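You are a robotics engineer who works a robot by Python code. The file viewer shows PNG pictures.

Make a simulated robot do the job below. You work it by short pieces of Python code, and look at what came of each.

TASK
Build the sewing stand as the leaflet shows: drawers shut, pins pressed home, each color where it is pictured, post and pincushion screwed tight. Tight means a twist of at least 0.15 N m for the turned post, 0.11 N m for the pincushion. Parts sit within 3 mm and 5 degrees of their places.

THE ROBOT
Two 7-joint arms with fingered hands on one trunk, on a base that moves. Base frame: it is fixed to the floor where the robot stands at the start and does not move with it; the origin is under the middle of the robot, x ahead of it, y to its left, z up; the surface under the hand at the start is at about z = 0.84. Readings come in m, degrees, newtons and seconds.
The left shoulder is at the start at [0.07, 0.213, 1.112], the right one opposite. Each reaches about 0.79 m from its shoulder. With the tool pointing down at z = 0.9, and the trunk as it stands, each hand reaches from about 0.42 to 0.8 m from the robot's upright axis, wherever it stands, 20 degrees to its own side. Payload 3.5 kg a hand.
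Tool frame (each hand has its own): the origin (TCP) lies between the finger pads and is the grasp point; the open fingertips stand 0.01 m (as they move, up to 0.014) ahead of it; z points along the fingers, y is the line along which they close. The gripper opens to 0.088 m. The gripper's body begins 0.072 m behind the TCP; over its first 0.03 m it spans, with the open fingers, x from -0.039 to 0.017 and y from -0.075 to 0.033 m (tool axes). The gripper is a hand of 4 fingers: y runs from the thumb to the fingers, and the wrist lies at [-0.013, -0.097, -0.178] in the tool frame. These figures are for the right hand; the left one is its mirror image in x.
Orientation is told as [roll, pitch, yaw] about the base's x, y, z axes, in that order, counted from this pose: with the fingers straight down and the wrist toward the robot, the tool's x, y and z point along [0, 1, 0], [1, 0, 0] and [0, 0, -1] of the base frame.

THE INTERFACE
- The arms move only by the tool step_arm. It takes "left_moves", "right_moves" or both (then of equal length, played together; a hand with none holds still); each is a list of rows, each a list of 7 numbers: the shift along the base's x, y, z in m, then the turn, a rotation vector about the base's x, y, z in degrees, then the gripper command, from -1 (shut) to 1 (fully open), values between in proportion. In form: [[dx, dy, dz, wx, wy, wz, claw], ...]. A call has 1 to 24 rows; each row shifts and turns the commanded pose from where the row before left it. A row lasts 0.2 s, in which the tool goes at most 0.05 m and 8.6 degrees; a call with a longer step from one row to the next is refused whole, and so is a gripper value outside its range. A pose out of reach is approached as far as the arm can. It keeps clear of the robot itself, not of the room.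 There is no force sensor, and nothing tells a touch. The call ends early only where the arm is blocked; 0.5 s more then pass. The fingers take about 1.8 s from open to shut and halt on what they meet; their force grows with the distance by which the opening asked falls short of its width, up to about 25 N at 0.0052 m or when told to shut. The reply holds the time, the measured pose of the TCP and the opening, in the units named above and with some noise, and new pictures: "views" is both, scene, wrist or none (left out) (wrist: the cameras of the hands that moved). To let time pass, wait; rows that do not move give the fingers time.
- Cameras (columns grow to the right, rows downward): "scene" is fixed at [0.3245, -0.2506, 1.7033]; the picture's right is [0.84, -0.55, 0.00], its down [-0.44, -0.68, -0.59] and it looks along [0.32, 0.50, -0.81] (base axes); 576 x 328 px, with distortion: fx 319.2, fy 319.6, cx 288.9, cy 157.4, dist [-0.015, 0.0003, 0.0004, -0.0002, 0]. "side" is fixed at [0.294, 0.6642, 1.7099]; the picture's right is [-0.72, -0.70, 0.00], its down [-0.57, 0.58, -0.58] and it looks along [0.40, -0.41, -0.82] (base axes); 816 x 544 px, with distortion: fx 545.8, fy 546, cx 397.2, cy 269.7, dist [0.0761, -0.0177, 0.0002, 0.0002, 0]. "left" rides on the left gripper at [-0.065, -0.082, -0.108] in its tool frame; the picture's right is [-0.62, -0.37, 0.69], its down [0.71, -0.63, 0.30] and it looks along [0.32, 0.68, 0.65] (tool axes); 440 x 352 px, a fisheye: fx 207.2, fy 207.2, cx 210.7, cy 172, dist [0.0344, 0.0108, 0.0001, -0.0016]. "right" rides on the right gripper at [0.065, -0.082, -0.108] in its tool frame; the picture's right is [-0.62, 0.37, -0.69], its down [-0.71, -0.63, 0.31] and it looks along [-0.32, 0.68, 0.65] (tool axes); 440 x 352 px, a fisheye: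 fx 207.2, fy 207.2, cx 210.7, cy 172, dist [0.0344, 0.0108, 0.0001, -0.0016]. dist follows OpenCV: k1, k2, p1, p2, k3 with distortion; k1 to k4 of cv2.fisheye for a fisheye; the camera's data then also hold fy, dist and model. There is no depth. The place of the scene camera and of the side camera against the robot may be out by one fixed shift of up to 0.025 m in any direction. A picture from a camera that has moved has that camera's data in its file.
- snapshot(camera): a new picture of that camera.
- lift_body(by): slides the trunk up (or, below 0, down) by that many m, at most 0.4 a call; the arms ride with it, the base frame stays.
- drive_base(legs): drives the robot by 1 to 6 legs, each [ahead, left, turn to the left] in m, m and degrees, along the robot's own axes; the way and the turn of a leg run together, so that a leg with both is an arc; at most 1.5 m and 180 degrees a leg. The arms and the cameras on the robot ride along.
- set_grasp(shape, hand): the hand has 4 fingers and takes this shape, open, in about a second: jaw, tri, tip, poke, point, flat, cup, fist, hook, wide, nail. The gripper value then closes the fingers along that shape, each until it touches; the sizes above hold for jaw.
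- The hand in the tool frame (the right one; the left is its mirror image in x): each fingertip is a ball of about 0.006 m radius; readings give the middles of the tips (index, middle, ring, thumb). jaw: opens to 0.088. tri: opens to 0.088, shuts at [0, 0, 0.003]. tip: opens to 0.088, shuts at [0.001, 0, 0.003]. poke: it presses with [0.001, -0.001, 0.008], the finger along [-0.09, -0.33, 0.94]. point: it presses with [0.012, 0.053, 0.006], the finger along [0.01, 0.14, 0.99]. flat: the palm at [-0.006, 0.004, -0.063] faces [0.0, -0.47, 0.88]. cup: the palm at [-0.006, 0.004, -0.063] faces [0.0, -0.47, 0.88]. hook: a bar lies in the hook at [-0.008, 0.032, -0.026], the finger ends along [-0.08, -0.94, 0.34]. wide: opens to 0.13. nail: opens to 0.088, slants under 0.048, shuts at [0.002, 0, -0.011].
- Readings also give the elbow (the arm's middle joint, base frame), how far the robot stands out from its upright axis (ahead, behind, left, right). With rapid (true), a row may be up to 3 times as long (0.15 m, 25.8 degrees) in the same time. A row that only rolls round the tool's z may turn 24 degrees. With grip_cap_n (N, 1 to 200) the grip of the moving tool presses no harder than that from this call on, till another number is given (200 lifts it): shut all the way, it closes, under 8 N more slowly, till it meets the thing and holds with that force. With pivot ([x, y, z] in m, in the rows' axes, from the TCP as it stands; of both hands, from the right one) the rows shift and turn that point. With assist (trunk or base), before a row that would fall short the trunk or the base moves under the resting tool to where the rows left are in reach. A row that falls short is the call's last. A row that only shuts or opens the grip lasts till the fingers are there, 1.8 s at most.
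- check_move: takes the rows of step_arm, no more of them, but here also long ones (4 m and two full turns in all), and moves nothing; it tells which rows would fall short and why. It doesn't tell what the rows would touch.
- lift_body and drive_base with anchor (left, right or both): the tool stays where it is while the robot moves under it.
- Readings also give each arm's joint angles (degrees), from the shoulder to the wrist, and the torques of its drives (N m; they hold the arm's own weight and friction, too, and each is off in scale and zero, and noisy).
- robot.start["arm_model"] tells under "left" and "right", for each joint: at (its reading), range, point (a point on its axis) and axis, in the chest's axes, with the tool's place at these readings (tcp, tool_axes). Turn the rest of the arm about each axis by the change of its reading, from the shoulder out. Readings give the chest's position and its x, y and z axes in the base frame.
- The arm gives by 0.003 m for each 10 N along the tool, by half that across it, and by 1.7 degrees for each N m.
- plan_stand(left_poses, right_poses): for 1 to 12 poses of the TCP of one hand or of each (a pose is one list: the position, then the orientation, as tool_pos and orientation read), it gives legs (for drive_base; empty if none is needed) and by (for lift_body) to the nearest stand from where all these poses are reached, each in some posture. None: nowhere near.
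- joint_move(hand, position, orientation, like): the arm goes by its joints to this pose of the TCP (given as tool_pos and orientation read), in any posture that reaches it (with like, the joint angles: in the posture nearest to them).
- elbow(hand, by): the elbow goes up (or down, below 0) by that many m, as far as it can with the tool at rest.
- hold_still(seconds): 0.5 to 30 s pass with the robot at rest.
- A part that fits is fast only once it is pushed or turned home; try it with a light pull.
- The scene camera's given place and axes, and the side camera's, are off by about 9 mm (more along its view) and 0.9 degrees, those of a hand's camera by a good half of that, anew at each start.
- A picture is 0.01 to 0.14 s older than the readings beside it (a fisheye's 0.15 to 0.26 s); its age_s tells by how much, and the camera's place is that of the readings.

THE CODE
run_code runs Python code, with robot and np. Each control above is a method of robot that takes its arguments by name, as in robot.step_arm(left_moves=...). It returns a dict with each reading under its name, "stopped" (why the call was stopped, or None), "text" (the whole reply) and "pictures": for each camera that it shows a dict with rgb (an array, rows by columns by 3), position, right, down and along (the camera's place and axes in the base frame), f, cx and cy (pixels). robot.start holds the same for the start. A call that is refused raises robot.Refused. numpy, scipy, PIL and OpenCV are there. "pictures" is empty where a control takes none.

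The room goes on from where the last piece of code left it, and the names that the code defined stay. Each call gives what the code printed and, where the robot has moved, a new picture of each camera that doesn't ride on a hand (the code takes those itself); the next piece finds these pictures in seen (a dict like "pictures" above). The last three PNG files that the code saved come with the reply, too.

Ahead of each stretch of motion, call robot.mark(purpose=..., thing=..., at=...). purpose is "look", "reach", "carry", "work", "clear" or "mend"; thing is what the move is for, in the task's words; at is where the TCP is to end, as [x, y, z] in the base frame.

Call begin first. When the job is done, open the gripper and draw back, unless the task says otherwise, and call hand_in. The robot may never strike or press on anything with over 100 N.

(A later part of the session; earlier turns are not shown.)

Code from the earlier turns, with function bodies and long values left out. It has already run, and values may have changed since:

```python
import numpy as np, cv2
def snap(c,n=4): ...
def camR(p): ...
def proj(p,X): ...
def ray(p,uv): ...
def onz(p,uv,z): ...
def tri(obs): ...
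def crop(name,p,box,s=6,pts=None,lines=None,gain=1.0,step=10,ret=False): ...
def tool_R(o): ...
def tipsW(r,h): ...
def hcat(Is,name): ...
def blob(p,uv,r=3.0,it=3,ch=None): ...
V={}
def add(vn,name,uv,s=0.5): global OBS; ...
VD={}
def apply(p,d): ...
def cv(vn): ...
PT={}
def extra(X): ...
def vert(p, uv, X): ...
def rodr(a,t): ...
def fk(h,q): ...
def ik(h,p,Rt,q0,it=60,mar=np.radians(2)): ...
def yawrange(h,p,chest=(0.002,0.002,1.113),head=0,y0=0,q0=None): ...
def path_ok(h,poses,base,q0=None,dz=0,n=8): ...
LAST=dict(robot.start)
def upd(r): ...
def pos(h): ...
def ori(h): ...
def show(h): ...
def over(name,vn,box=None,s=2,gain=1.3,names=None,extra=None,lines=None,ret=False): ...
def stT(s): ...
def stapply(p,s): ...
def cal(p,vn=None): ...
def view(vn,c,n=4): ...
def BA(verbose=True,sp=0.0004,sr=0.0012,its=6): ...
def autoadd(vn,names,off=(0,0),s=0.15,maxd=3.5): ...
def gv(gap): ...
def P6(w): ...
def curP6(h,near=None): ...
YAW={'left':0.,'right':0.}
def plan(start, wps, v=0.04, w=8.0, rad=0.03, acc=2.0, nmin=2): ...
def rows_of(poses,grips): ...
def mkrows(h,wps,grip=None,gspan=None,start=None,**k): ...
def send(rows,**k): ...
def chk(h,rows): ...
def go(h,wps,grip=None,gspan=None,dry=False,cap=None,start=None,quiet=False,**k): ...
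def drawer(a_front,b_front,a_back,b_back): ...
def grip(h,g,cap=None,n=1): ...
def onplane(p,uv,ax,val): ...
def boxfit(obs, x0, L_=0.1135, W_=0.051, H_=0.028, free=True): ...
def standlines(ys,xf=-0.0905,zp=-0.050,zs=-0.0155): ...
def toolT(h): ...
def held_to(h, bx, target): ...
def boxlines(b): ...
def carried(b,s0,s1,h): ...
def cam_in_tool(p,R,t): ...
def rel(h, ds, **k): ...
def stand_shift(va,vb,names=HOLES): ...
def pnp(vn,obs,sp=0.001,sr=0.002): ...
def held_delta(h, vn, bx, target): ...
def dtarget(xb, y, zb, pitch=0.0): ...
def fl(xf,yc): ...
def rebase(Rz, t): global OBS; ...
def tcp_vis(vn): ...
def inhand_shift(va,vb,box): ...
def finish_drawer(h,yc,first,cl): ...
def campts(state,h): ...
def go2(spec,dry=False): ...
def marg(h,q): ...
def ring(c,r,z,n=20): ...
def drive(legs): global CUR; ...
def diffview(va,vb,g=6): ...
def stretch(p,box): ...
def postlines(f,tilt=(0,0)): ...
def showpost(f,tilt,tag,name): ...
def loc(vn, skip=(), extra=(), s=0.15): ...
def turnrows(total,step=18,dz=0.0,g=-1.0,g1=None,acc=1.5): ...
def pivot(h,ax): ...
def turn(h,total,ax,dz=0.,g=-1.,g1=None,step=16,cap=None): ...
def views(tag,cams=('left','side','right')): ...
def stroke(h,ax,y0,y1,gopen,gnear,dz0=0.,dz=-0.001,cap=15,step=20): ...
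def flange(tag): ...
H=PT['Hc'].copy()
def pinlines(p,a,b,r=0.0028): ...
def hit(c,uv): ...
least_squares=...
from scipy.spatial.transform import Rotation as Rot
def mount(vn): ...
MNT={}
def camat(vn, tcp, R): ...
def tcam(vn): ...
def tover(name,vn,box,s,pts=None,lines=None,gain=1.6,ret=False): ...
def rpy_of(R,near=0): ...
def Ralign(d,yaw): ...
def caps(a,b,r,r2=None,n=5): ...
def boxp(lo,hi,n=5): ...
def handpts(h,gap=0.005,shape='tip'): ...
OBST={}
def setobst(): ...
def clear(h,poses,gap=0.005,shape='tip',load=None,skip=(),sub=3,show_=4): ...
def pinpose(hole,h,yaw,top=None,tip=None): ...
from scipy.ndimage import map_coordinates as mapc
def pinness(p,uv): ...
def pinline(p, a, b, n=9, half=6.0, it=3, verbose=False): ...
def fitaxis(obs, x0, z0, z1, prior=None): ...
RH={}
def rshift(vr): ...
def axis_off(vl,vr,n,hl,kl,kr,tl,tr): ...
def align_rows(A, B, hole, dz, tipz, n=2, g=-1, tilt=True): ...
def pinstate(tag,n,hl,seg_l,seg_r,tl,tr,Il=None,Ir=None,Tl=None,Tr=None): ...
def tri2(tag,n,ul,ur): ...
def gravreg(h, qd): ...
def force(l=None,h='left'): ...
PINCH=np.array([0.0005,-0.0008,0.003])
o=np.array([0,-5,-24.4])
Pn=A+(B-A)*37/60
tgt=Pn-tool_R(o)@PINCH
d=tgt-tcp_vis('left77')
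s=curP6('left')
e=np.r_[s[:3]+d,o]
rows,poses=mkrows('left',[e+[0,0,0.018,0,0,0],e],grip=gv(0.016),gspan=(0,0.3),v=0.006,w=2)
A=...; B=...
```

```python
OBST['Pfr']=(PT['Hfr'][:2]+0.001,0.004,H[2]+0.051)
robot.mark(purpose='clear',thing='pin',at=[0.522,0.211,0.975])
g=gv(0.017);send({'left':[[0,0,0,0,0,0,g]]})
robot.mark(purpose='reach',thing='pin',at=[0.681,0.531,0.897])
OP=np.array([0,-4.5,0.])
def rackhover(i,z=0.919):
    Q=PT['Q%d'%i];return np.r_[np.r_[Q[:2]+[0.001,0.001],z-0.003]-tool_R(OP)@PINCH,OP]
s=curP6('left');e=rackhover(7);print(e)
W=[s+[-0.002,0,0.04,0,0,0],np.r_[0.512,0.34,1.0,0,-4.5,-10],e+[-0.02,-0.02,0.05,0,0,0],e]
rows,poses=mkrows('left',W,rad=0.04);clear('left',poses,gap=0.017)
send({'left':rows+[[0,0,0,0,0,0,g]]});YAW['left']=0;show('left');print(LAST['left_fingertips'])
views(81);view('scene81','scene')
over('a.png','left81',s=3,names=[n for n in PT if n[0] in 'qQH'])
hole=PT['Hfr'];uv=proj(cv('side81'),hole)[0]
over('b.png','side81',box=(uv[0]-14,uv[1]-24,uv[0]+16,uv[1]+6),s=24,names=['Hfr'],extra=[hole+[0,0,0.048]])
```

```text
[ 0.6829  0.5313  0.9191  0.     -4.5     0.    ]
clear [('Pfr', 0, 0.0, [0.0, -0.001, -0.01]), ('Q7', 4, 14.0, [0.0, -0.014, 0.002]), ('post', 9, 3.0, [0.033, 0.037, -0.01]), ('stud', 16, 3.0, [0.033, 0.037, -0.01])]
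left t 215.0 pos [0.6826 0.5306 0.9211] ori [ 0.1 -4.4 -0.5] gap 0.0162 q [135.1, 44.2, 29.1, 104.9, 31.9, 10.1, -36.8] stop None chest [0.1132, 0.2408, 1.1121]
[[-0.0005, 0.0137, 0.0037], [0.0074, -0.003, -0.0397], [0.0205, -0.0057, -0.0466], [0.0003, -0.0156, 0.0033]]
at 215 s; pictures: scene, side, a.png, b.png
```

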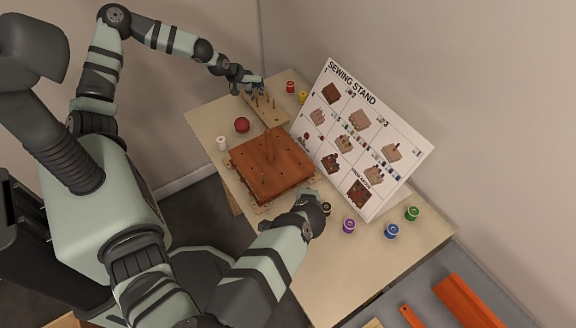

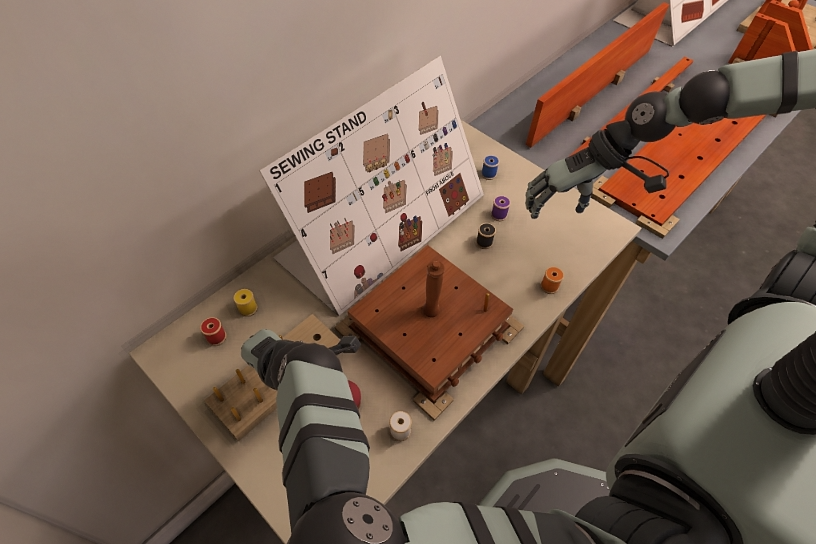

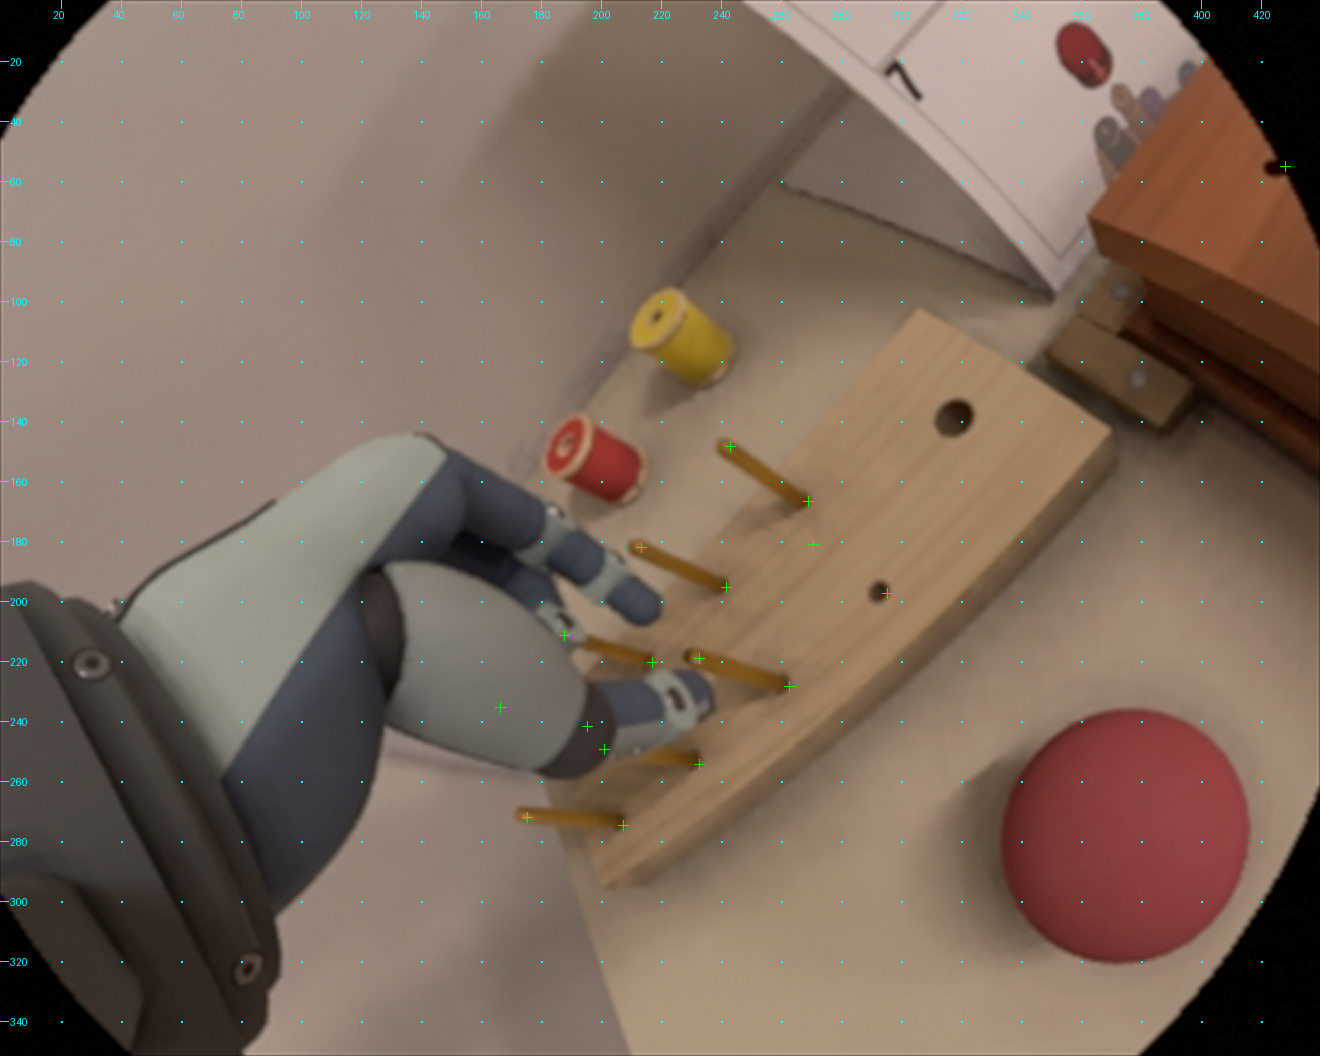

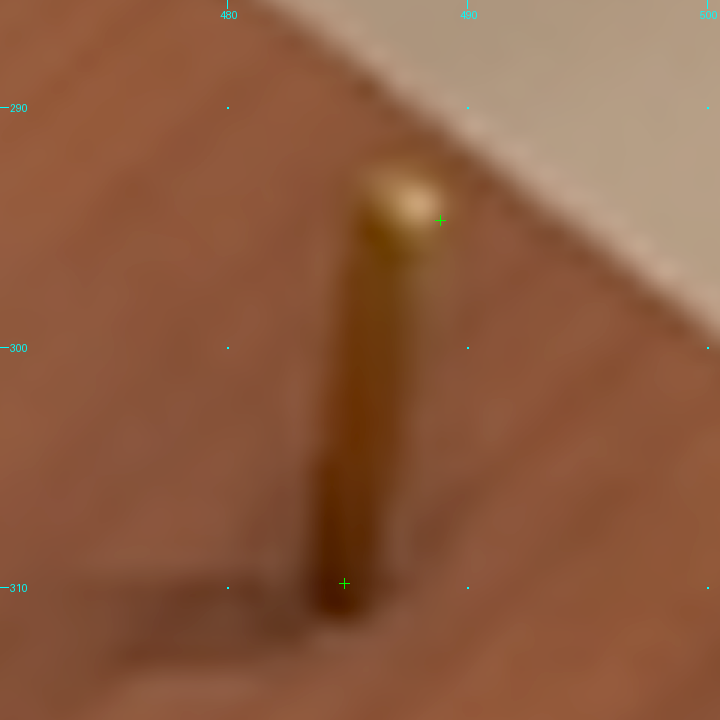

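```python
def pintop(p,pk,guess,half=7):
    # centre of the domed head along the picked line
    a,b=pk[0],pk[-1];d=(a-b)/np.linalg.norm(a-b)
    if (guess-pk.mean(0))@d<0: d=-d
    c=pk.mean(0);nr=np.array([-d[1],d[0]]);k=np.polyfit((pk-c)@d,(pk-c)@nr,1);t0=(guess-c)@d
    pt=lambda t:c+d*t+nr*np.polyval(k,t)
    im=p['rgb'].astype(float);S=(im[:,:,0]+im[:,:,1])/2-im[:,:,2]*1.25
    ts=t0+np.arange(-4,half+.01,.1);pr=np.mean([[mapc(S,(pt(t)+e*nr)[::-1,None],order=1)[0] for t in ts] for e in(-.6,0,.6)],0)
    hi=np.percentile(pr[:55],70);lo=pr[-12:].mean();w=np.clip((pr-lo)/(hi-lo),0,1);i=np.where(w>0.5)[0][-1]
    return pt,ts[i],(hi-lo)
RPIN=0.00265
def pinfit(p,q,Q,f0=0.25,f1=0.85,verbose=False):
    X=lambda f:proj(p,q+(Q-q)*f)[0]
    pk=pinline(p,X(f1),X(f0),half=6.5,verbose=verbose)
    pt,t,con=pintop(p,pk,X(1.0))
    rad=RPIN*p['f']/np.linalg.norm(Q-p['position'])
    return pk,pt(t-rad*1.05),con
PT['big']=np.array([0.7043,0.4347,0.8624]);EMPTY=[8]
def rackloc(vn,pins,verbose=True,extra=()):
    VD.pop(vn,None);p=V[vn]
    # start from the mean of the two noisy readings
    c0=cv(vn);c1=camat(vn,p['tcp'],tool_R(p['ori']));dz=camR(c0)@((c1['position']-c0['position'])/2)
    base=apply(c0,np.r_[dz,0,0,0]);cur=base;out={}
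    for it in range(2):
        ob=[]
        for n,r in [('q%d'%i,0.0034) for i in EMPTY]+[('big',0.0062)]:
            uv=proj(cur,PT[n])[0];rad=r*cur['f']/np.linalg.norm(PT[n]-cur['position'])+1.5
            if not(10<uv[0]<430 and 10<uv[1]<342) or n in SKIP: continue
            b=darkblob(cur,uv,rad)
            if np.linalg.norm(b-uv)<4: ob.append((PT[n],b,.15 if n!='big' else .2,n))
        ln=[]
        if it>0 or not ob:
            for i in pins:
                pk,top,con=pinfit(cur,PT['q%d'%i],PT['Q%d'%i],*RANGE.get(i,(0.25,0.85)));out[i]=(pk,top)
                ob.append((PT['Q%d'%i],top,.5,'Q%d'%i));ln.append((PT['q%d'%i],pk))
        ob+=list(extra)
        def f(d):
            q=apply(base,d);r=[(proj(q,X)[0]-uv)/s for X,uv,s,_ in ob]
            for X,pk in ln:
                e=pk[-1]-pk[0];e/=np.linalg.norm(e);r.append([np.cross(e,proj(q,X)[0]-pk.mean(0))/.5])
            return np.r_[np.concatenate(r),d[:3]/0.0015,d[3:]/0.0015]
        s=least_squares(f,np.zeros(6),x_scale=.001,loss='soft_l1',f_scale=2);cur=apply(base,s.x)
    VD[vn]=s.x+np.r_[dz,0,0,0];sd=np.sqrt(np.diag(np.linalg.inv(s.jac.T@s.jac)))
    if verbose: print('rackloc',(s.x[:3]*1000).round(1),np.degrees(s.x[3:]).round(2),'sd',(sd[:3]*1000).round(2),{o[3]:(proj(cur,o[0])[0]-o[1]).round(1).tolist() for o in ob},'vis',tcp_vis(vn).round(4),'read',p['tcp'])
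    return cv(vn),out
def darkblob(p,uv,r,it=8):
    # centroid of the thresholded dark patch (not weighted by its shading)
    g=p['rgb'][:,:,0].astype(float);u,v=uv;R=int(r+4)
    for i in range(it):
        yy,xx=np.mgrid[-R:R+.01:.25,-R:R+.01:.25];w=mapc(g,[v+yy,u+xx],order=1,mode='nearest');d=np.hypot(xx,yy)
        bg=np.median(w[(d>r)&(d<r+1.5)]);lo=np.percentile(w[d<r*.55],75)
        k=np.clip((bg-w)/max(bg-lo,1),0,1)*(d<=r+.3);k=np.clip((k-.25)/.5,0,1)
        if k.sum()==0: break
        u,v=u+(k*xx).sum()/k.sum(),v+(k*yy).sum()/k.sum()
    return np.array([u,v])
SKIP=();RANGE={}
print('left59');EMPTY=[8];p,o=rackloc('left59',[4,6,5])
print('left50');EMPTY=[];p,o=rackloc('left50',[4,8,6,5])
EMPTY=[8];RANGE={7:(0.2,0.7)};p,o=rackloc('left81',[4,3,7,5])
crop('a.png',p,(160,130,330,290),8,pts=[x[1] for x in o.values()]+[k for x in o.values() for k in x[0][::4]]+list(proj(p,[PT['q8'],PT['big']])),gain=1.6)
```

```text
left59
rackloc [ 2.5 -0.9 -2.2] [-0.    0.02 -0.  ] sd [0.35 0.31 0.47] {'q8': [0.1, -0.0], 'big': [-0.0, 0.1], 'Q4': [-1.0, -0.1], 'Q6': [-0.1, -0.0], 'Q5': [-0.2, -0.4]} vis [0.6822 0.4898 0.9229] read [0.6836 0.4918 0.9232]
left50
rackloc [ 0.2  0.4 -3.1] [-0.    0.04  0.06] sd [0.41 0.35 0.58] {'big': [0.4, 0.2], 'Q4': [-1.4, -0.3], 'Q8': [-1.6, -0.6], 'Q6': [0.2, -0.0], 'Q5': [-0.0, -0.3]} vis [0.6797 0.489  0.9335] read [0.6827 0.4897 0.9319]
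rackloc [ 0.8  0.2 -2.9] [0.   0.05 0.08] sd [0.35 0.3  0.43] {'q8': [0.1, 0.1], 'big': [0.1, 0.1], 'Q4': [-0.6, -0.4], 'Q3': [-0.3, -0.3], 'Q7': [-1.7, -1.1], 'Q5': [0.3, -0.6]} vis [0.6802 0.5298 0.9226] read [0.6826 0.5306 0.9211]
at 215 s; pictures: a.png
```

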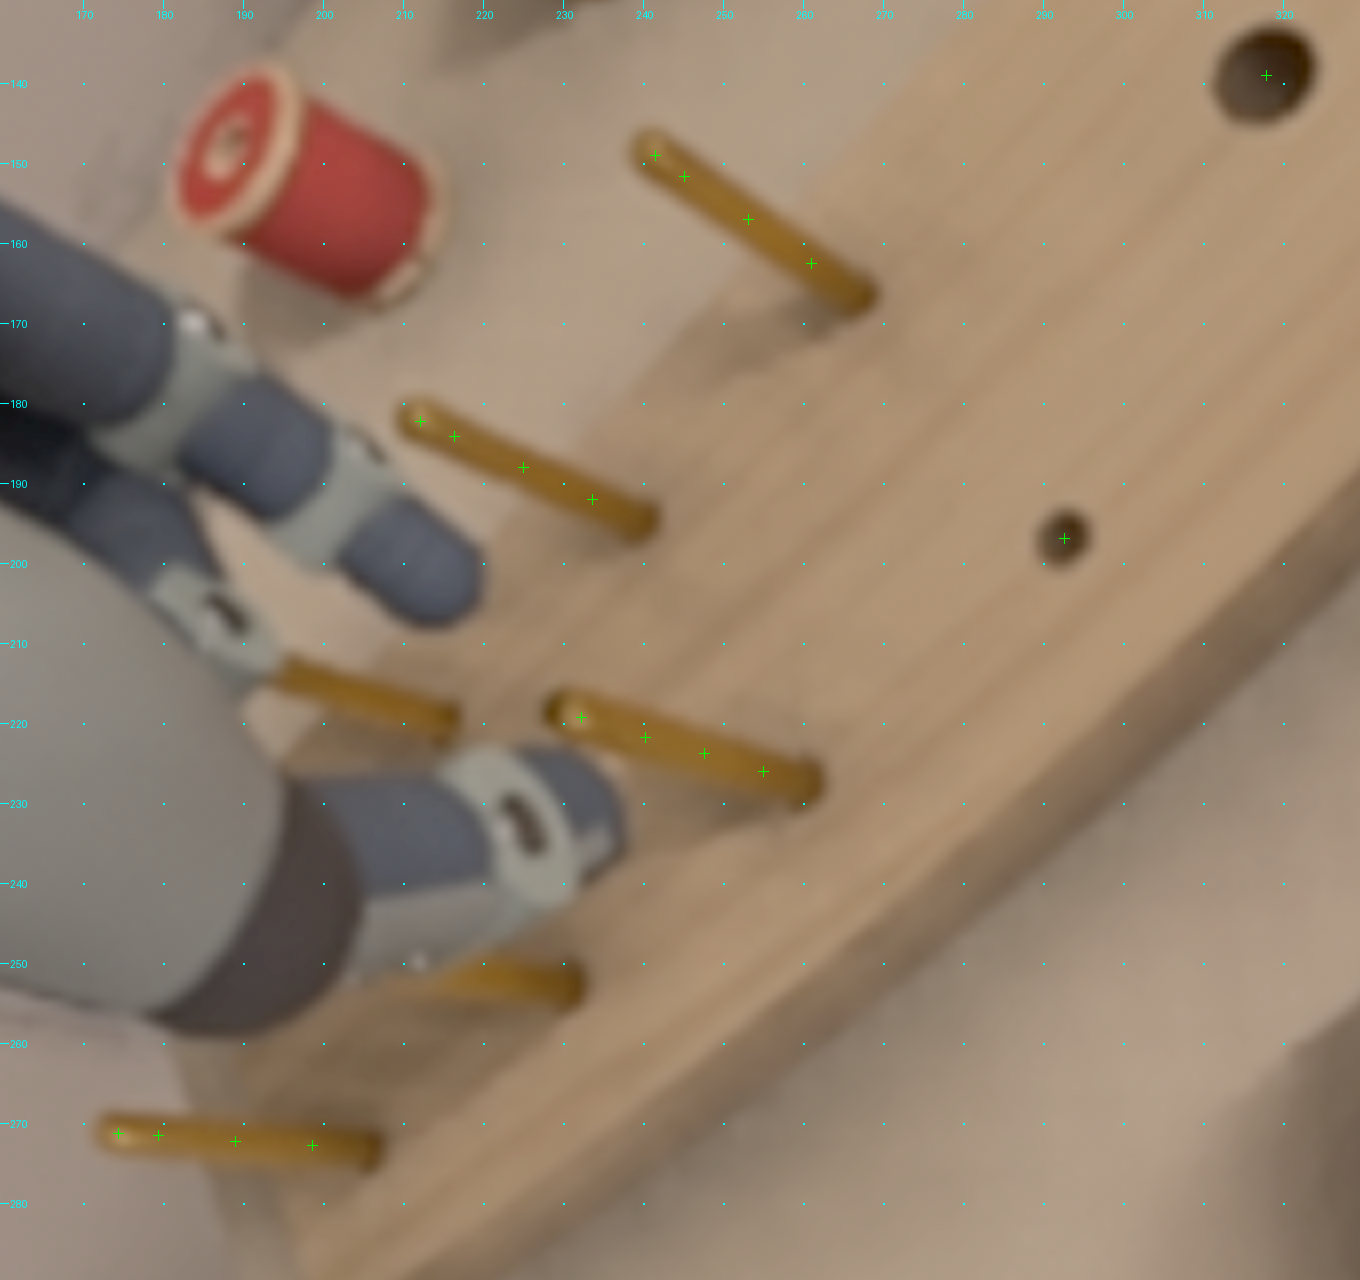

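```python
PINCH=np.array([0.0003,-0.0006,0.003]);ZG=0.894
def pin_in_tool(vn,i,top,pk):
    p=cv(vn);T=onz(p,np.array(top,float),0.9066)
    n=np.cross(ray(p,pk[0]),ray(p,pk[-1]));n/=np.linalg.norm(n)
    n2=np.cross(T-p['position'],ray(p,pk[-3:].mean(0)));n2/=np.linalg.norm(n2)
    q=PT['q%d'%i];h=np.r_[n2[:2],0];Bq=q-h*((q-p['position'])@n2)/(h@n2)
    G=Bq+(T-Bq)*(ZG-Bq[2])/(T[2]-Bq[2]);R=tool_R(V[vn]['ori']);t=tcp_vis(vn)
    print('top',((T-PT['Q%d'%i])*1000).round(1),'base',((Bq-q)*1000).round(1),'grasp pt in tool',(R.T@(G-t)*1000).round(2))
    return G,G-(t+R@PINCH)
G,d=pin_in_tool('left81',7,(230.8,218.6),o[7][0]);print(d)
def descend(d,g,fr=((.6,.2),(.4,.4),(0,.3),(0,.1),(0,0)),h='left'):
    send({h:[[float(d[0]*a),float(d[1]*a),float(d[2]*b),0,0,0,g] for a,b in fr]});show(h)
descend(d,gv(0.014))
views(82,('left',));RANGE={7:(0.15,0.85)};p,o=rackloc('left82',[4,7,5])
crop('a.png',p,(195,190,265,240),16,pts=[o[7][1]]+list(o[7][0][::4])+list(proj(p,[G,PT['q7'],PT['Q7']])),gain=1.6);print(LAST['left_fingertips'])
```

```text
top [-0.4  0.  -0. ] base [-0.  0.  0.] grasp pt in tool [ 1.11 -1.37 28.6 ]
[ 0.0012  0.0008 -0.0256]
left t 216.1 pos [0.6848 0.5324 0.8953] ori [ 0.1 -4.4 -0.6] gap 0.0134 q [131.3, 44.2, 28.3, 104.3, 28.8, 12.6, -37.7] stop None chest [0.1132, 0.2408, 1.1121]
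rackloc [ 1.6 -1.5 -4.7] [0.01 0.04 0.14] sd [0.32 0.28 0.42] {'q8': [0.2, 0.0], 'big': [0.1, 0.2], 'Q4': [-0.9, -0.6], 'Q7': [-1.8, -1.6], 'Q5': [-0.1, -0.9]} vis [0.6812 0.5297 0.8979] read [0.6848 0.5324 0.8953]
[[-0.0007, 0.0129, 0.0028], [0.0078, -0.0034, -0.04], [0.0205, -0.0057, -0.0466], [-0.0005, -0.0144, 0.0019]]
at 216 s; pictures: scene, side, a.png
```

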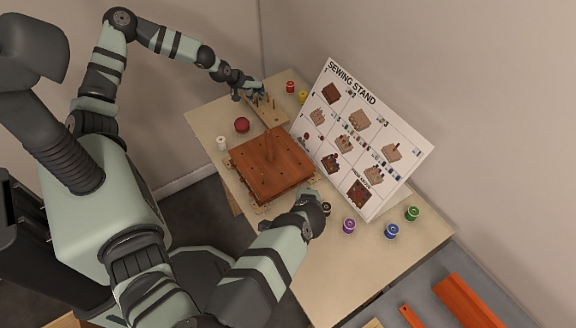

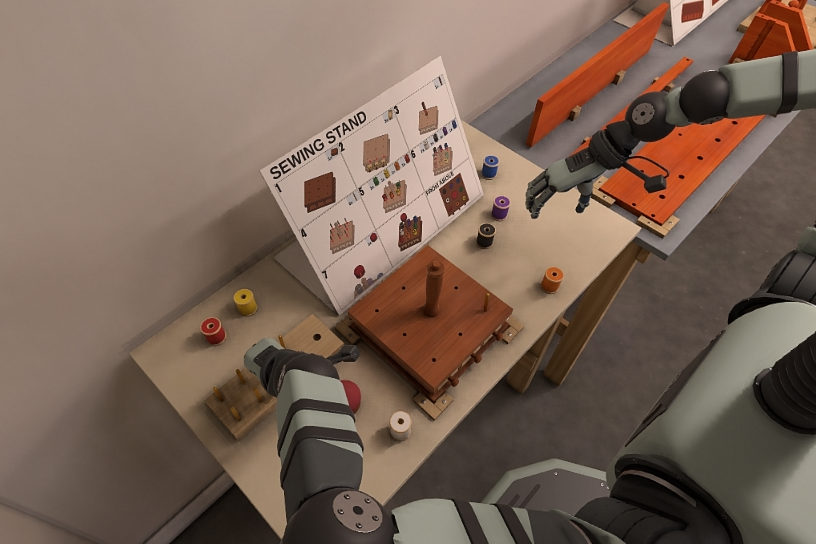

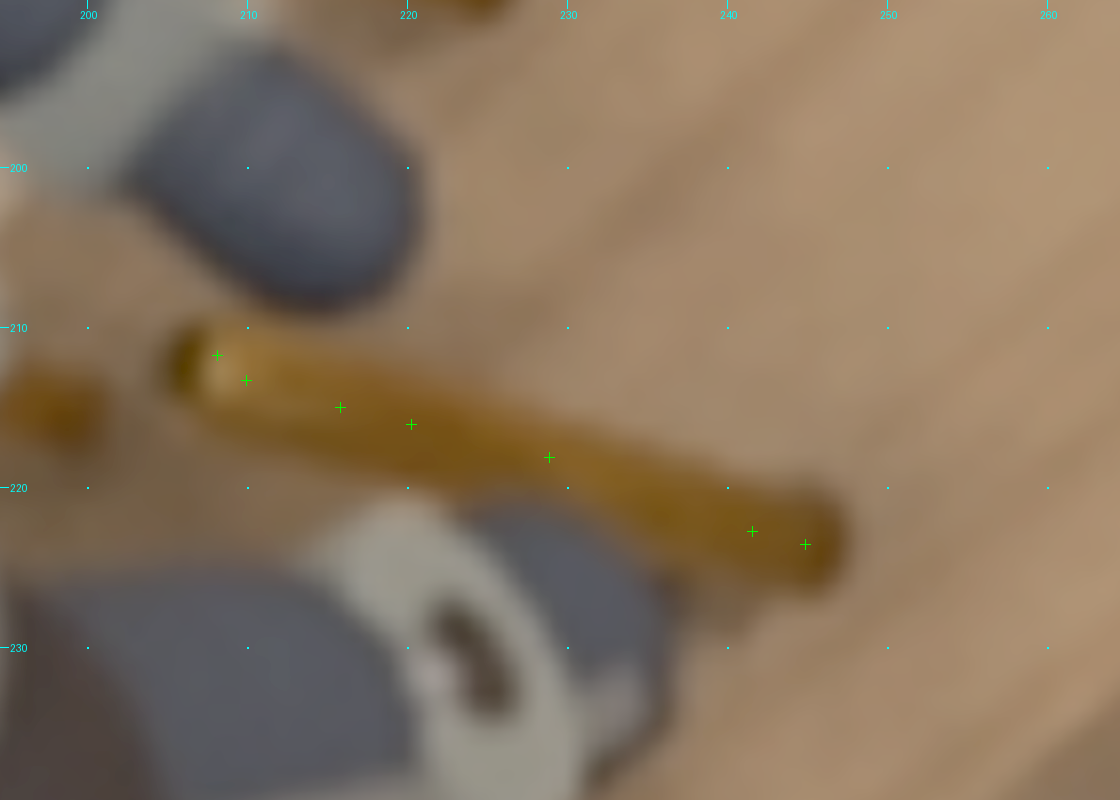

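```python
G,d=pin_in_tool('left82',7,(208.3,212.8),o[7][0]);print((d*1000).round(2))
t=tcam('left82')
def ballx(uv,z=0.003): return (onz(t,np.array(uv),z)*1000).round(1)
print(ballx((214.2,202.5)),ballx((228.3,229),0.0022),'78:',ballx((214.7,202.6)),ballx((229.1,229.3),0.0022))
print(np.round(proj(t,PINCH),1))
```

```text
top [-0.8  0.2 -0. ] base [-0.1  0.1  0. ] grasp pt in tool [ 1.39 -0.74  3.83]
[-0.06  1.09 -0.84]
[-0.2 12.6  3. ] [ -0.6 -14.2   2.2] 78: [-0.5 12.1  3. ] [ -1.  -14.8   2.2]
[[220.6 215.6]]
at 216 s; pictures: none, as the robot has not moved
```

```python
send({'left':[[0,0.0013,-0.0008,0,0,0,gv(0.014)]]})
grip('left',-1,cap=4)
views(83,('left',));RANGE={7:(0.05,0.2)};p,o=rackloc('left83',[4,5])
a=crop('a.png',p,(198,195,258,235),11,gain=1.6,pts=proj(t,[PINCH]),ret=True)
hcat([a,crop('a.png',V['left79'],(198,195,258,235),11,gain=1.6,pts=proj(t,[PINCH]),ret=True)],'a.png')
```

```text
left t 218.4 pos [0.6837 0.5335 0.8945] ori [ 0.2 -4.4 -0.5] gap 0.0001 q [131.2, 44.2, 28.2, 104.1, 28.6, 12.6, -37.9] stop None chest [0.1132, 0.2408, 1.1121]
   tips [[-0.0007, 0.0068, 0.0036], [0.0078, -0.0026, -0.0425], [0.0208, -0.0059, -0.0502], [0.0, -0.0072, 0.003]]
rackloc [ 0.5 -1.1 -3.1] [0.01 0.01 0.05] sd [0.31 0.27 0.41] {'q8': [0.1, 0.0], 'big': [0.0, 0.1], 'Q4': [-0.9, -0.6], 'Q5': [-0.3, -0.9]} vis [0.6816 0.5311 0.8972] read [0.6837 0.5335 0.8945]
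at 218 s; pictures: scene, side, a.png
```

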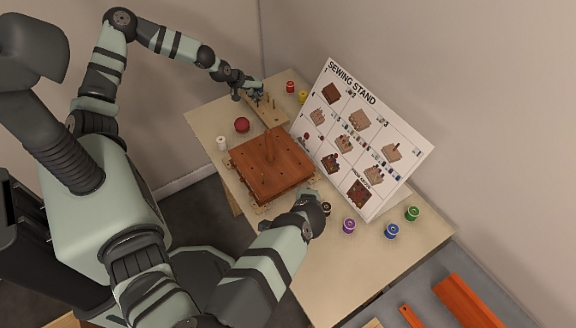

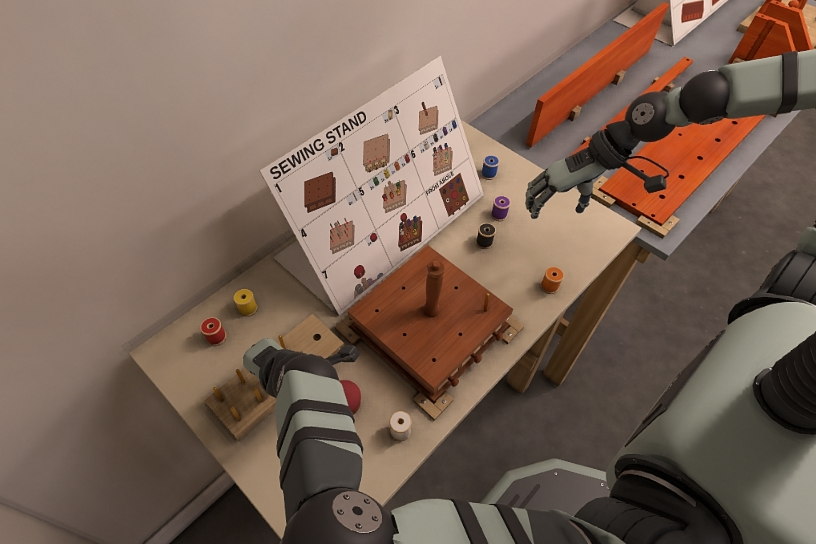

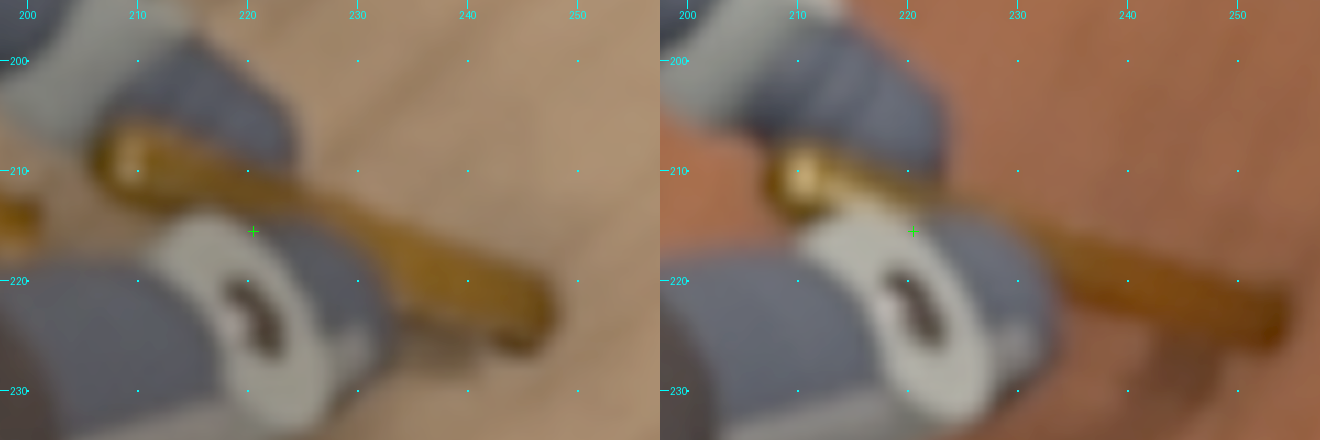

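```python
import io,contextlib
def pitchR(yaw,pitch): return Rot.from_euler('z',yaw,degrees=True).as_matrix()@tool_R([0,pitch,0])
def poseat(P,pt,yaw,pitch):
    R=pitchR(yaw,pitch);return np.r_[np.array(P)-R@pt,rpy_of(R,yaw)]
IDX=np.array([0,0.0145,0.003])
rc=cv('right54')['position']
for n in ['Hmr','Hbr','Hbm','Hbl','Hml','Hfl','Hfm']:
    out=[]
    for yaw in range(-105,46,15):
        h=PT[n];ps=[poseat(h+[0,0,.14],PINCH,yaw,-4.5),poseat(h+[0,0,.036],PINCH,yaw,-4.5),poseat(h+[0,0,.052],IDX,yaw,-12)]
        with contextlib.redirect_stdout(io.StringIO()): c=clear('left',ps,gap=0.017,skip=('stand',),sub=6)
        cam=ps[1][:3]+tool_R(ps[1][3:])@MNT['left'][0]
        a=np.degrees(np.arctan2(*(cam-h)[1::-1])-np.arctan2(*(rc-h)[1::-1]));a=(a+180)%360-180
        u=(cam-h)[:2];u/=np.linalg.norm(u);w=(H-h)[:2];los=abs(np.cross(u,w)) if u@w>0 else 1
        out.append('%d:%d/%d%s'%(yaw,c[0][1][0]*1000,a,'!' if los<0.02 else ''))
    u=(rc-h)[:2];u/=np.linalg.norm(u);w=(H-h)[:2]
    print(n,' '.join(out),'right los',round(abs(np.cross(u,w)),3) if u@w>0 else 'free')
```

```text
Hmr -105:-16/-122 -90:-30/-107 -75:-17/-92 -60:-11/-77 -45:-5/-62 -30:4/-47 -15:11/-32 0:10/-17 15:11/-2 30:5/12 45:3/27 right los free
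Hbr -105:25/-112 -90:9/-97! -75:6/-82! -60:-9/-67 -45:-13/-52 -30:-14/-37 -15:-5/-22 0:10/-7 15:25/7 30:37/22 45:40/37 right los 0.093
Hbm -105:30/-120 -90:32/-105 -75:30/-90 -60:23/-75 -45:12/-60! -30:0/-45! -15:-16/-30 0:-30/-15 15:-16/0 30:-11/14 45:-5/29 right los 0.052
Hbl -105:44/-126 -90:46/-111 -75:49/-96 -60:56/-81 -45:59/-66 -30:47/-51 -15:25/-36 0:9/-21! 15:6/-6! 30:-9/8 45:-13/23 right los 0.02
Hml -105:13/-134 -90:10/-119 -75:12/-104 -60:18/-89 -45:18/-74 -30:23/-59 -15:29/-44 0:32/-29 15:29/-14 30:23/0 45:12/15! right los 0.027
Hfl -105:32/-144 -90:30/-129 -75:32/-114 -60:39/-99 -45:38/-84 -30:39/-69 -15:44/-54 0:45/-39 15:49/-24 30:56/-9 45:59/5 right los 0.08
Hfm -105:11/-141 -90:13/-126 -75:11/-111 -60:5/-96 -45:3/-81 -30:7/-66 -15:13/-51 0:10/-36 15:12/-21 30:18/-6 45:18/8 right los free
at 218 s; pictures: none, as the robot has not moved
```

```python
YH=dict(Hmr=-10,Hbr=28,Hbm=-80,Hbl=-45,Hml=-15,Hfl=-15,Hfm=-15)
BIAS=np.array([0.0022,0.0016,-0.0019])   # reading minus vision
LP=0.058
def carry_pin(i,n,mid,dry=False,hh=0.007):
    OBST.pop('Q%d'%i,None)
    s=curP6('left');dvec=tool_R(s[3:]).T@np.array([0,0,-1.]);top=PINCH-dvec*0.0126;tip=top+dvec*LP
    e=poseat(PT[n]+[0,0,hh],tip,YH[n],-4.5);e[:3]+=BIAS
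    W=[s+[0,0,0.06,0,0,0]]+[np.r_[m[:3],s[3:]+(e[3:]-s[3:])*m[3]] for m in mid]+[e+[0,0,0.05,0,0,0],e]
    rows,poses=mkrows('left',W,rad=[0.025]+[0.04]*len(mid)+[0.03],acc=2.5)
    # a gentle start out of the rack
    rows=[[0,0,0.005,0,0,0,-1],[0,0,0.009,0,0,0,-1]]
    r2,poses=mkrows('left',W,start=s+[0,0,0.014,0,0,0],rad=[0.025]+[0.04]*len(mid)+[0.03],acc=2.0)
    rows+=r2+[[0,0,0,0,0,0,-1]]
    clear('left',poses-np.r_[BIAS,0,0,0],load=caps(top,tip,.003),skip=('stand',));print(len(rows),chk('left',rows)['text'][:200])
    if dry: return
    robot.mark(purpose='carry',thing='pin',at=[round(float(v),3) for v in e[:3]])
    send({'left':rows});YAW['left']=e[5];show('left');print(LAST['left_fingertips']);EMPTY.append(i)
carry_pin(7,'Hmr',[(0.66,0.33,1.06,.4),(0.635,0.215,1.06,.9)],dry=True)
```

```text
clear [('Q6', 11, 0.0, [0.033, -0.001, -0.01]), ('post', 13, 15.0, [0.039, -0.003, -0.072]), ('Q3', 14, 0.0, [0.0, 0.024, -0.01]), ('Q2', 16, 0.0, [0.033, 0.037, -0.01])]
18 every row is in reach
left fingertips at the last pose, as now bent (base frame): [[0.595, 0.207, 0.951], [0.583, 0.219, 0.997], [0.582, 0.232, 1.003], [0.581, 0.211, 0.951]]
at 218 s; pictures: scene, side
```

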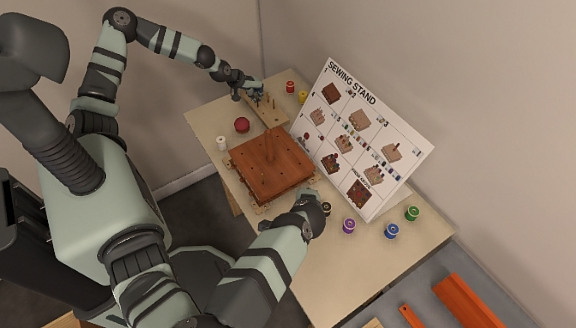

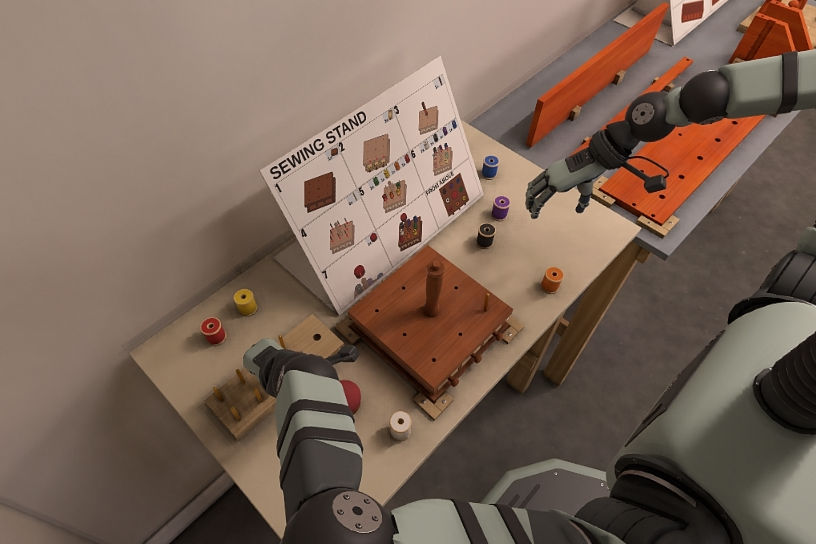

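```python
carry_pin(7,'Hmr',[(0.66,0.33,1.06,.4),(0.635,0.212,1.06,.9)])
FILLED=['Hfr']
def look2(tag,n,s=14):
    views(tag,('left','right'));loc('left%d'%tag,skip=('Hc',n,*FILLED))
    crop('b.png',V['left%d'%tag],(195,195,275,250),s,gain=1.8,pts=proj(cv('left%d'%tag),PT[n]))
    a=proj(cv('right54'),[PT[n],PT[n]+[0,0,0.075]]);lo=a.min(0)-9;hi=a.max(0)+9
    crop('a.png',V['right%d'%tag],(lo[0],lo[1],hi[0],hi[1]),18,gain=1.6,pts=[RH[n]+rshift('right%d'%tag)])
look2(84,'Hmr')
```

```text
clear [('Q6', 11, 0.0, [0.033, -0.001, -0.01]), ('post', 13, 15.0, [0.039, -0.003, -0.072]), ('Q3', 14, 0.0, [0.0, 0.024, -0.01]), ('Q2', 16, 0.0, [0.033, 0.037, -0.01])]
18 every row is in reach
left fingertips at the last pose, as now bent (base frame): [[0.595, 0.207, 0.951], [0.583, 0.218, 0.997], [0.581, 0.232, 1.004], [0.581, 0.21, 0.951]]
left t 222.9 pos [0.5883 0.2096 0.9549] ori [-0.4 -4.3 -9.6] gap 0.0001 q [136.8, -1.0, 55.6, 112.7, 49.4, 9.4, 12.0] stop None chest [0.1127, 0.2396, 1.112]
[[-0.0008, 0.0058, 0.004], [0.0078, -0.0022, -0.0454], [0.0211, -0.0045, -0.0538], [0.0, -0.0072, 0.003]]
loc left84 3 holes [ 3.2 -1.4 -1.5] [ 0.    0.04 -0.01] max res px 0.11
at 223 s; pictures: scene, side, b.png, a.png
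```

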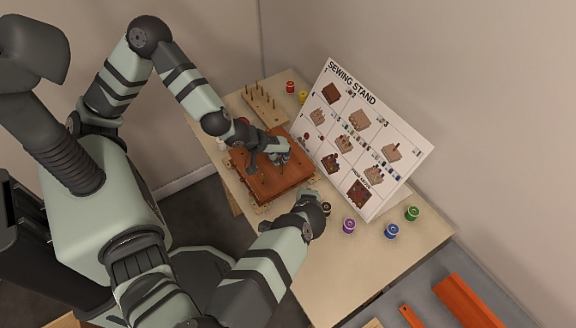

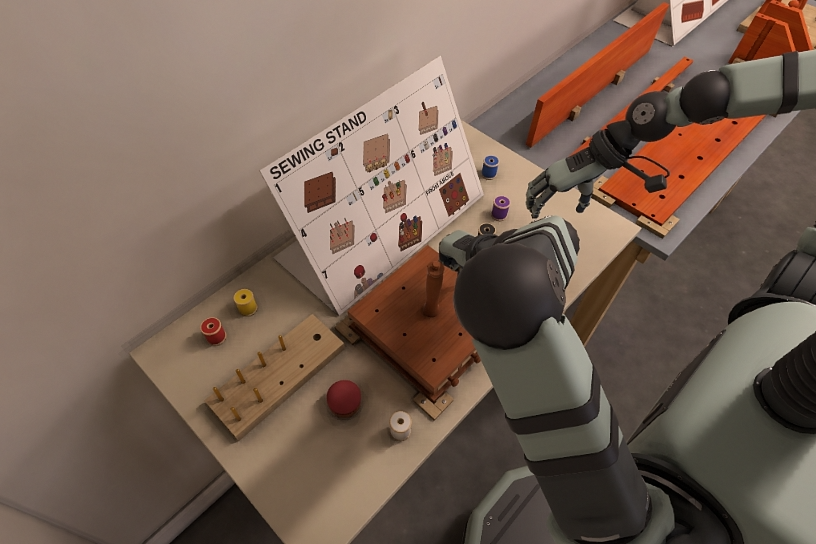

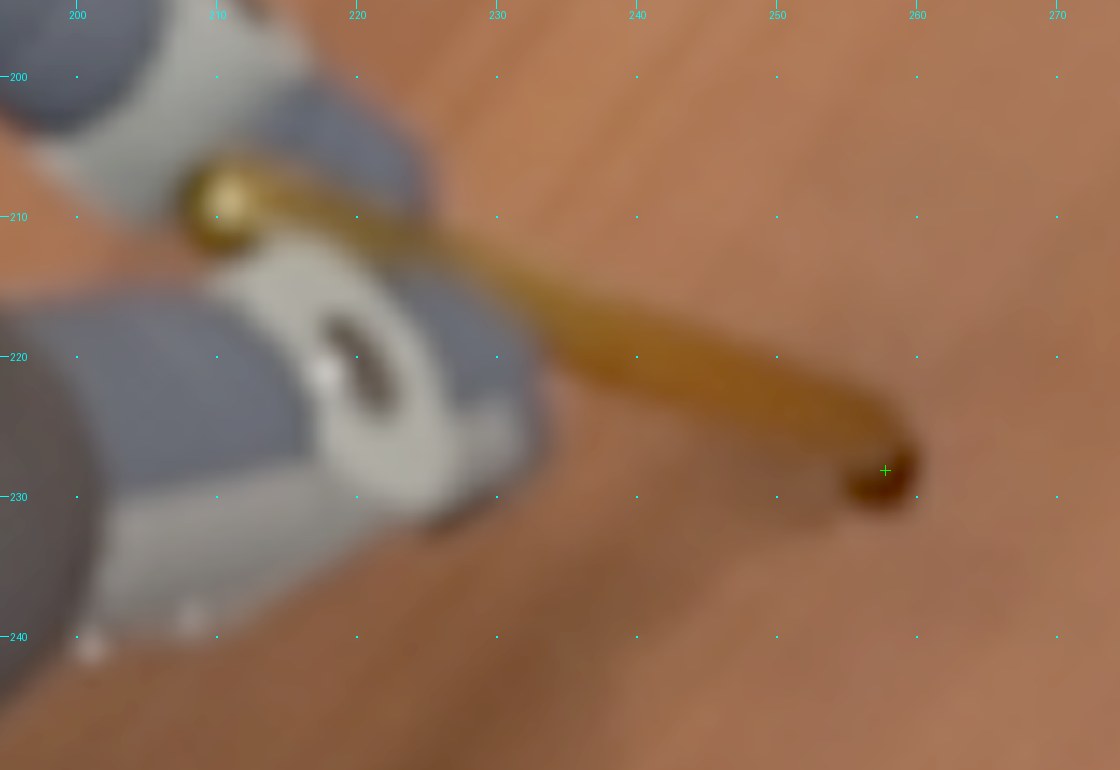

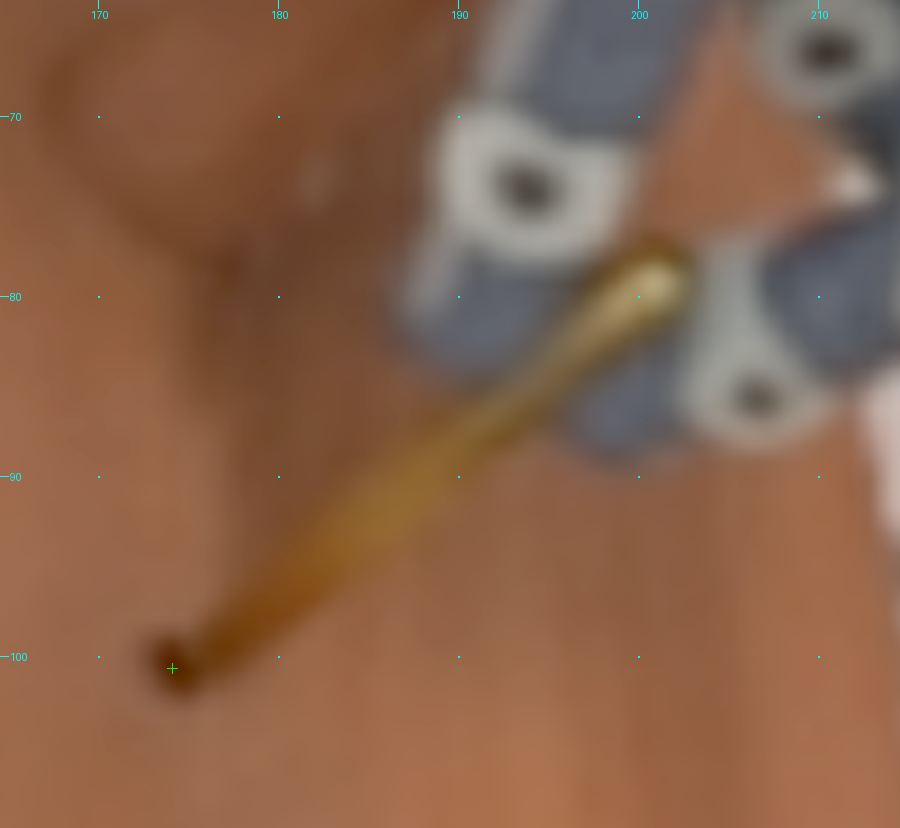

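```python
def est(tag,n,hl,tl,tr,segl=((238,None),(253,None)),fr=(0.38,0.85),hs=.2,tipl=None,useR=True,T0=None,verbose=False):
    vl,vr='left%d'%tag,'right%d'%tag;hole=PT[n]
    pl=loc(vl,skip=('Hc',n,*FILLED),extra=([(hole,np.array(hl,float),hs)] if hl is not None else [])+XTRA(vl))
    VD[vr]=VD['right54'].copy();V[vr].update({k:V['right54'][k] for k in('position','right','down','along')})
    pr=cv(vr);dr=proj(pr,hole)[0]-RH[n]-rshift(vr)
    R=tool_R(V[vl]['ori']);t=tcp_vis(vl);tl=np.array(tl,float)
    hp=proj(pl,hole)[0];endl=np.array(tipl,float) if tipl is not None else hp
    at=lambda u:tl+(endl-tl)*(u-tl[0])/(endl[0]-tl[0])
    kl=pinline(pl,at(237.5),at(endl[0]-4.5),verbose=verbose)
    kr=[]
    if useR:
        a=np.array(tr,float) if tr is not None else proj(pr,t+R@np.array([0,0,-0.0095]))[0]-dr;b=proj(pr,hole+[0,0,0.004])[0]-dr
        kr=pinline(pr,a+(b-a)*fr[0]*1.15,a+(b-a)*fr[1],half=5,verbose=verbose)+dr
    def f(x):
        T=x[:3];d=np.r_[x[3:],-1];d/=np.linalg.norm(d);r=[]
        for p,pk in((pl,kl),(pr,kr)):
            nn=np.cross(T-p['position'],d);nn/=np.linalg.norm(nn);r+=[(ray(p,uv)@nn)*p['f']/.35 for uv in pk]
        r+=list((proj(pl,T)[0]-tl)/.3)
        if tr is not None: r+=list((proj(pr,T)[0]-tr-dr)/.3)
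        if tipl is not None: r+=list((proj(pl,T+d*LP)[0]-tipl)/.5)
        a,dd=R.T@(T-t),R.T@d;c=a+dd*(0.003-a[2])/dd[2]
        r+=[(c[0]-0.0005)/0.002,(c[1]+0.0006)/0.001,(a[2]+0.0094)/0.001]
        return np.array(r)
    s=least_squares(f,np.r_[t+R@np.array([0,0,-0.0095]),0,0],x_scale=[.001]*3+[.01]*2,loss='soft_l1',f_scale=2);x=s.x;C=np.linalg.inv(s.jac.T@s.jac)
    T=x[:3];d=np.r_[x[3:],-1];d/=np.linalg.norm(d);tip=T+d*LP;J=np.c_[np.eye(3),np.array([[LP,0],[0,LP],[0,0]])]
    a,dd=R.T@(T-t),R.T@d
    print('top',((T-hole)*1000).round(1),'tip',((tip-hole)*1000).round(2),'sd',(np.sqrt(np.diag(J@C@J.T))*1000).round(2),'tilt',np.degrees(np.arccos(-d[2])).round(1),'pinch',((a+dd*(0.003-a[2])/dd[2])*1000).round(1),'topz',(a[2]*1000).round(1),'maxres',np.abs(s.fun).max().round(1),'tip px',proj(pl,tip)[0].round(1),'hole px',hp.round(1))
    return T,tip
PTOP={'Hfr':PT['Hfr']+np.array([0.0021,0.0024,0.048])}
def XTRA(vl): return []
T,tip=est(84,'Hmr',(257.5,228.2),(210.5,209.2),(200.6,79.3),tipl=(257,225.2),verbose=True)
T,tip_=est(84,'Hmr',(257.5,228.2),(210.5,209.2),None,tipl=(257,225.2),useR=False)
T,tip=est(84,'Hmr',(257.5,228.2),(210.5,209.2),(200.6,79.3),tipl=(257,225.2))
crop('b.png',V['left84'],(246,217,266,235),40,gain=2.0,pts=proj(cv('left84'),[tip,PT['Hmr']]),lines=[proj(cv('left84'),ring(tip,RPIN,tip[2])),proj(cv('left84'),ring(PT['Hmr'],0.0031,H[2]))])
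```

```text
loc left84 4 holes [ 3.2 -1.5 -1.6] [-0.    0.03  0.  ] max res px 0.16
line [237.38 218.84] [252.46 223.77] res [ 0.1  -0.03 -0.01 -0.03 -0.04 -0.06 -0.01  0.03  0.05] width [6.3 6.3 6.3 6.1 6.1 6.  5.8 5.5 5.5]
line [189.92  88.36] [179.83  96.94] res [ 0.16  0.07 -0.05 -0.27 -0.05 -0.03  0.07  0.07  0.03] width [4.5 4.2 4.  3.9 4.2 4.4 4.1 3.9 3.8]
top [ 0.7 -2.8 63. ] tip [-0.39 -2.77  5.  ] sd [0.4  0.26 0.43] tilt 1.1 pinch [-1.6  0.   3. ] topz -8.9 maxres 1.6 tip px [256.8 225.3] hole px [257.7 228.1]
loc left84 4 holes [ 3.2 -1.5 -1.6] [-0.    0.03  0.  ] max res px 0.16
top [ 0.5 -3.  63.5] tip [-0.83 -2.96  5.48] sd [0.67 0.35 0.73] tilt 1.3 pinch [-1.8 -0.3  3. ] topz -9.4 maxres 1.1 tip px [257.  225.3] hole px [257.7 228.1]
loc left84 4 holes [ 3.2 -1.5 -1.6] [-0.    0.03  0.  ] max res px 0.16
top [ 0.7 -2.8 63. ] tip [-0.39 -2.77  5.  ] sd [0.4  0.26 0.43] tilt 1.1 pinch [-1.6  0.   3. ] topz -8.9 maxres 1.6 tip px [256.8 225.3] hole px [257.7 228.1]
at 223 s; pictures: b.png
```

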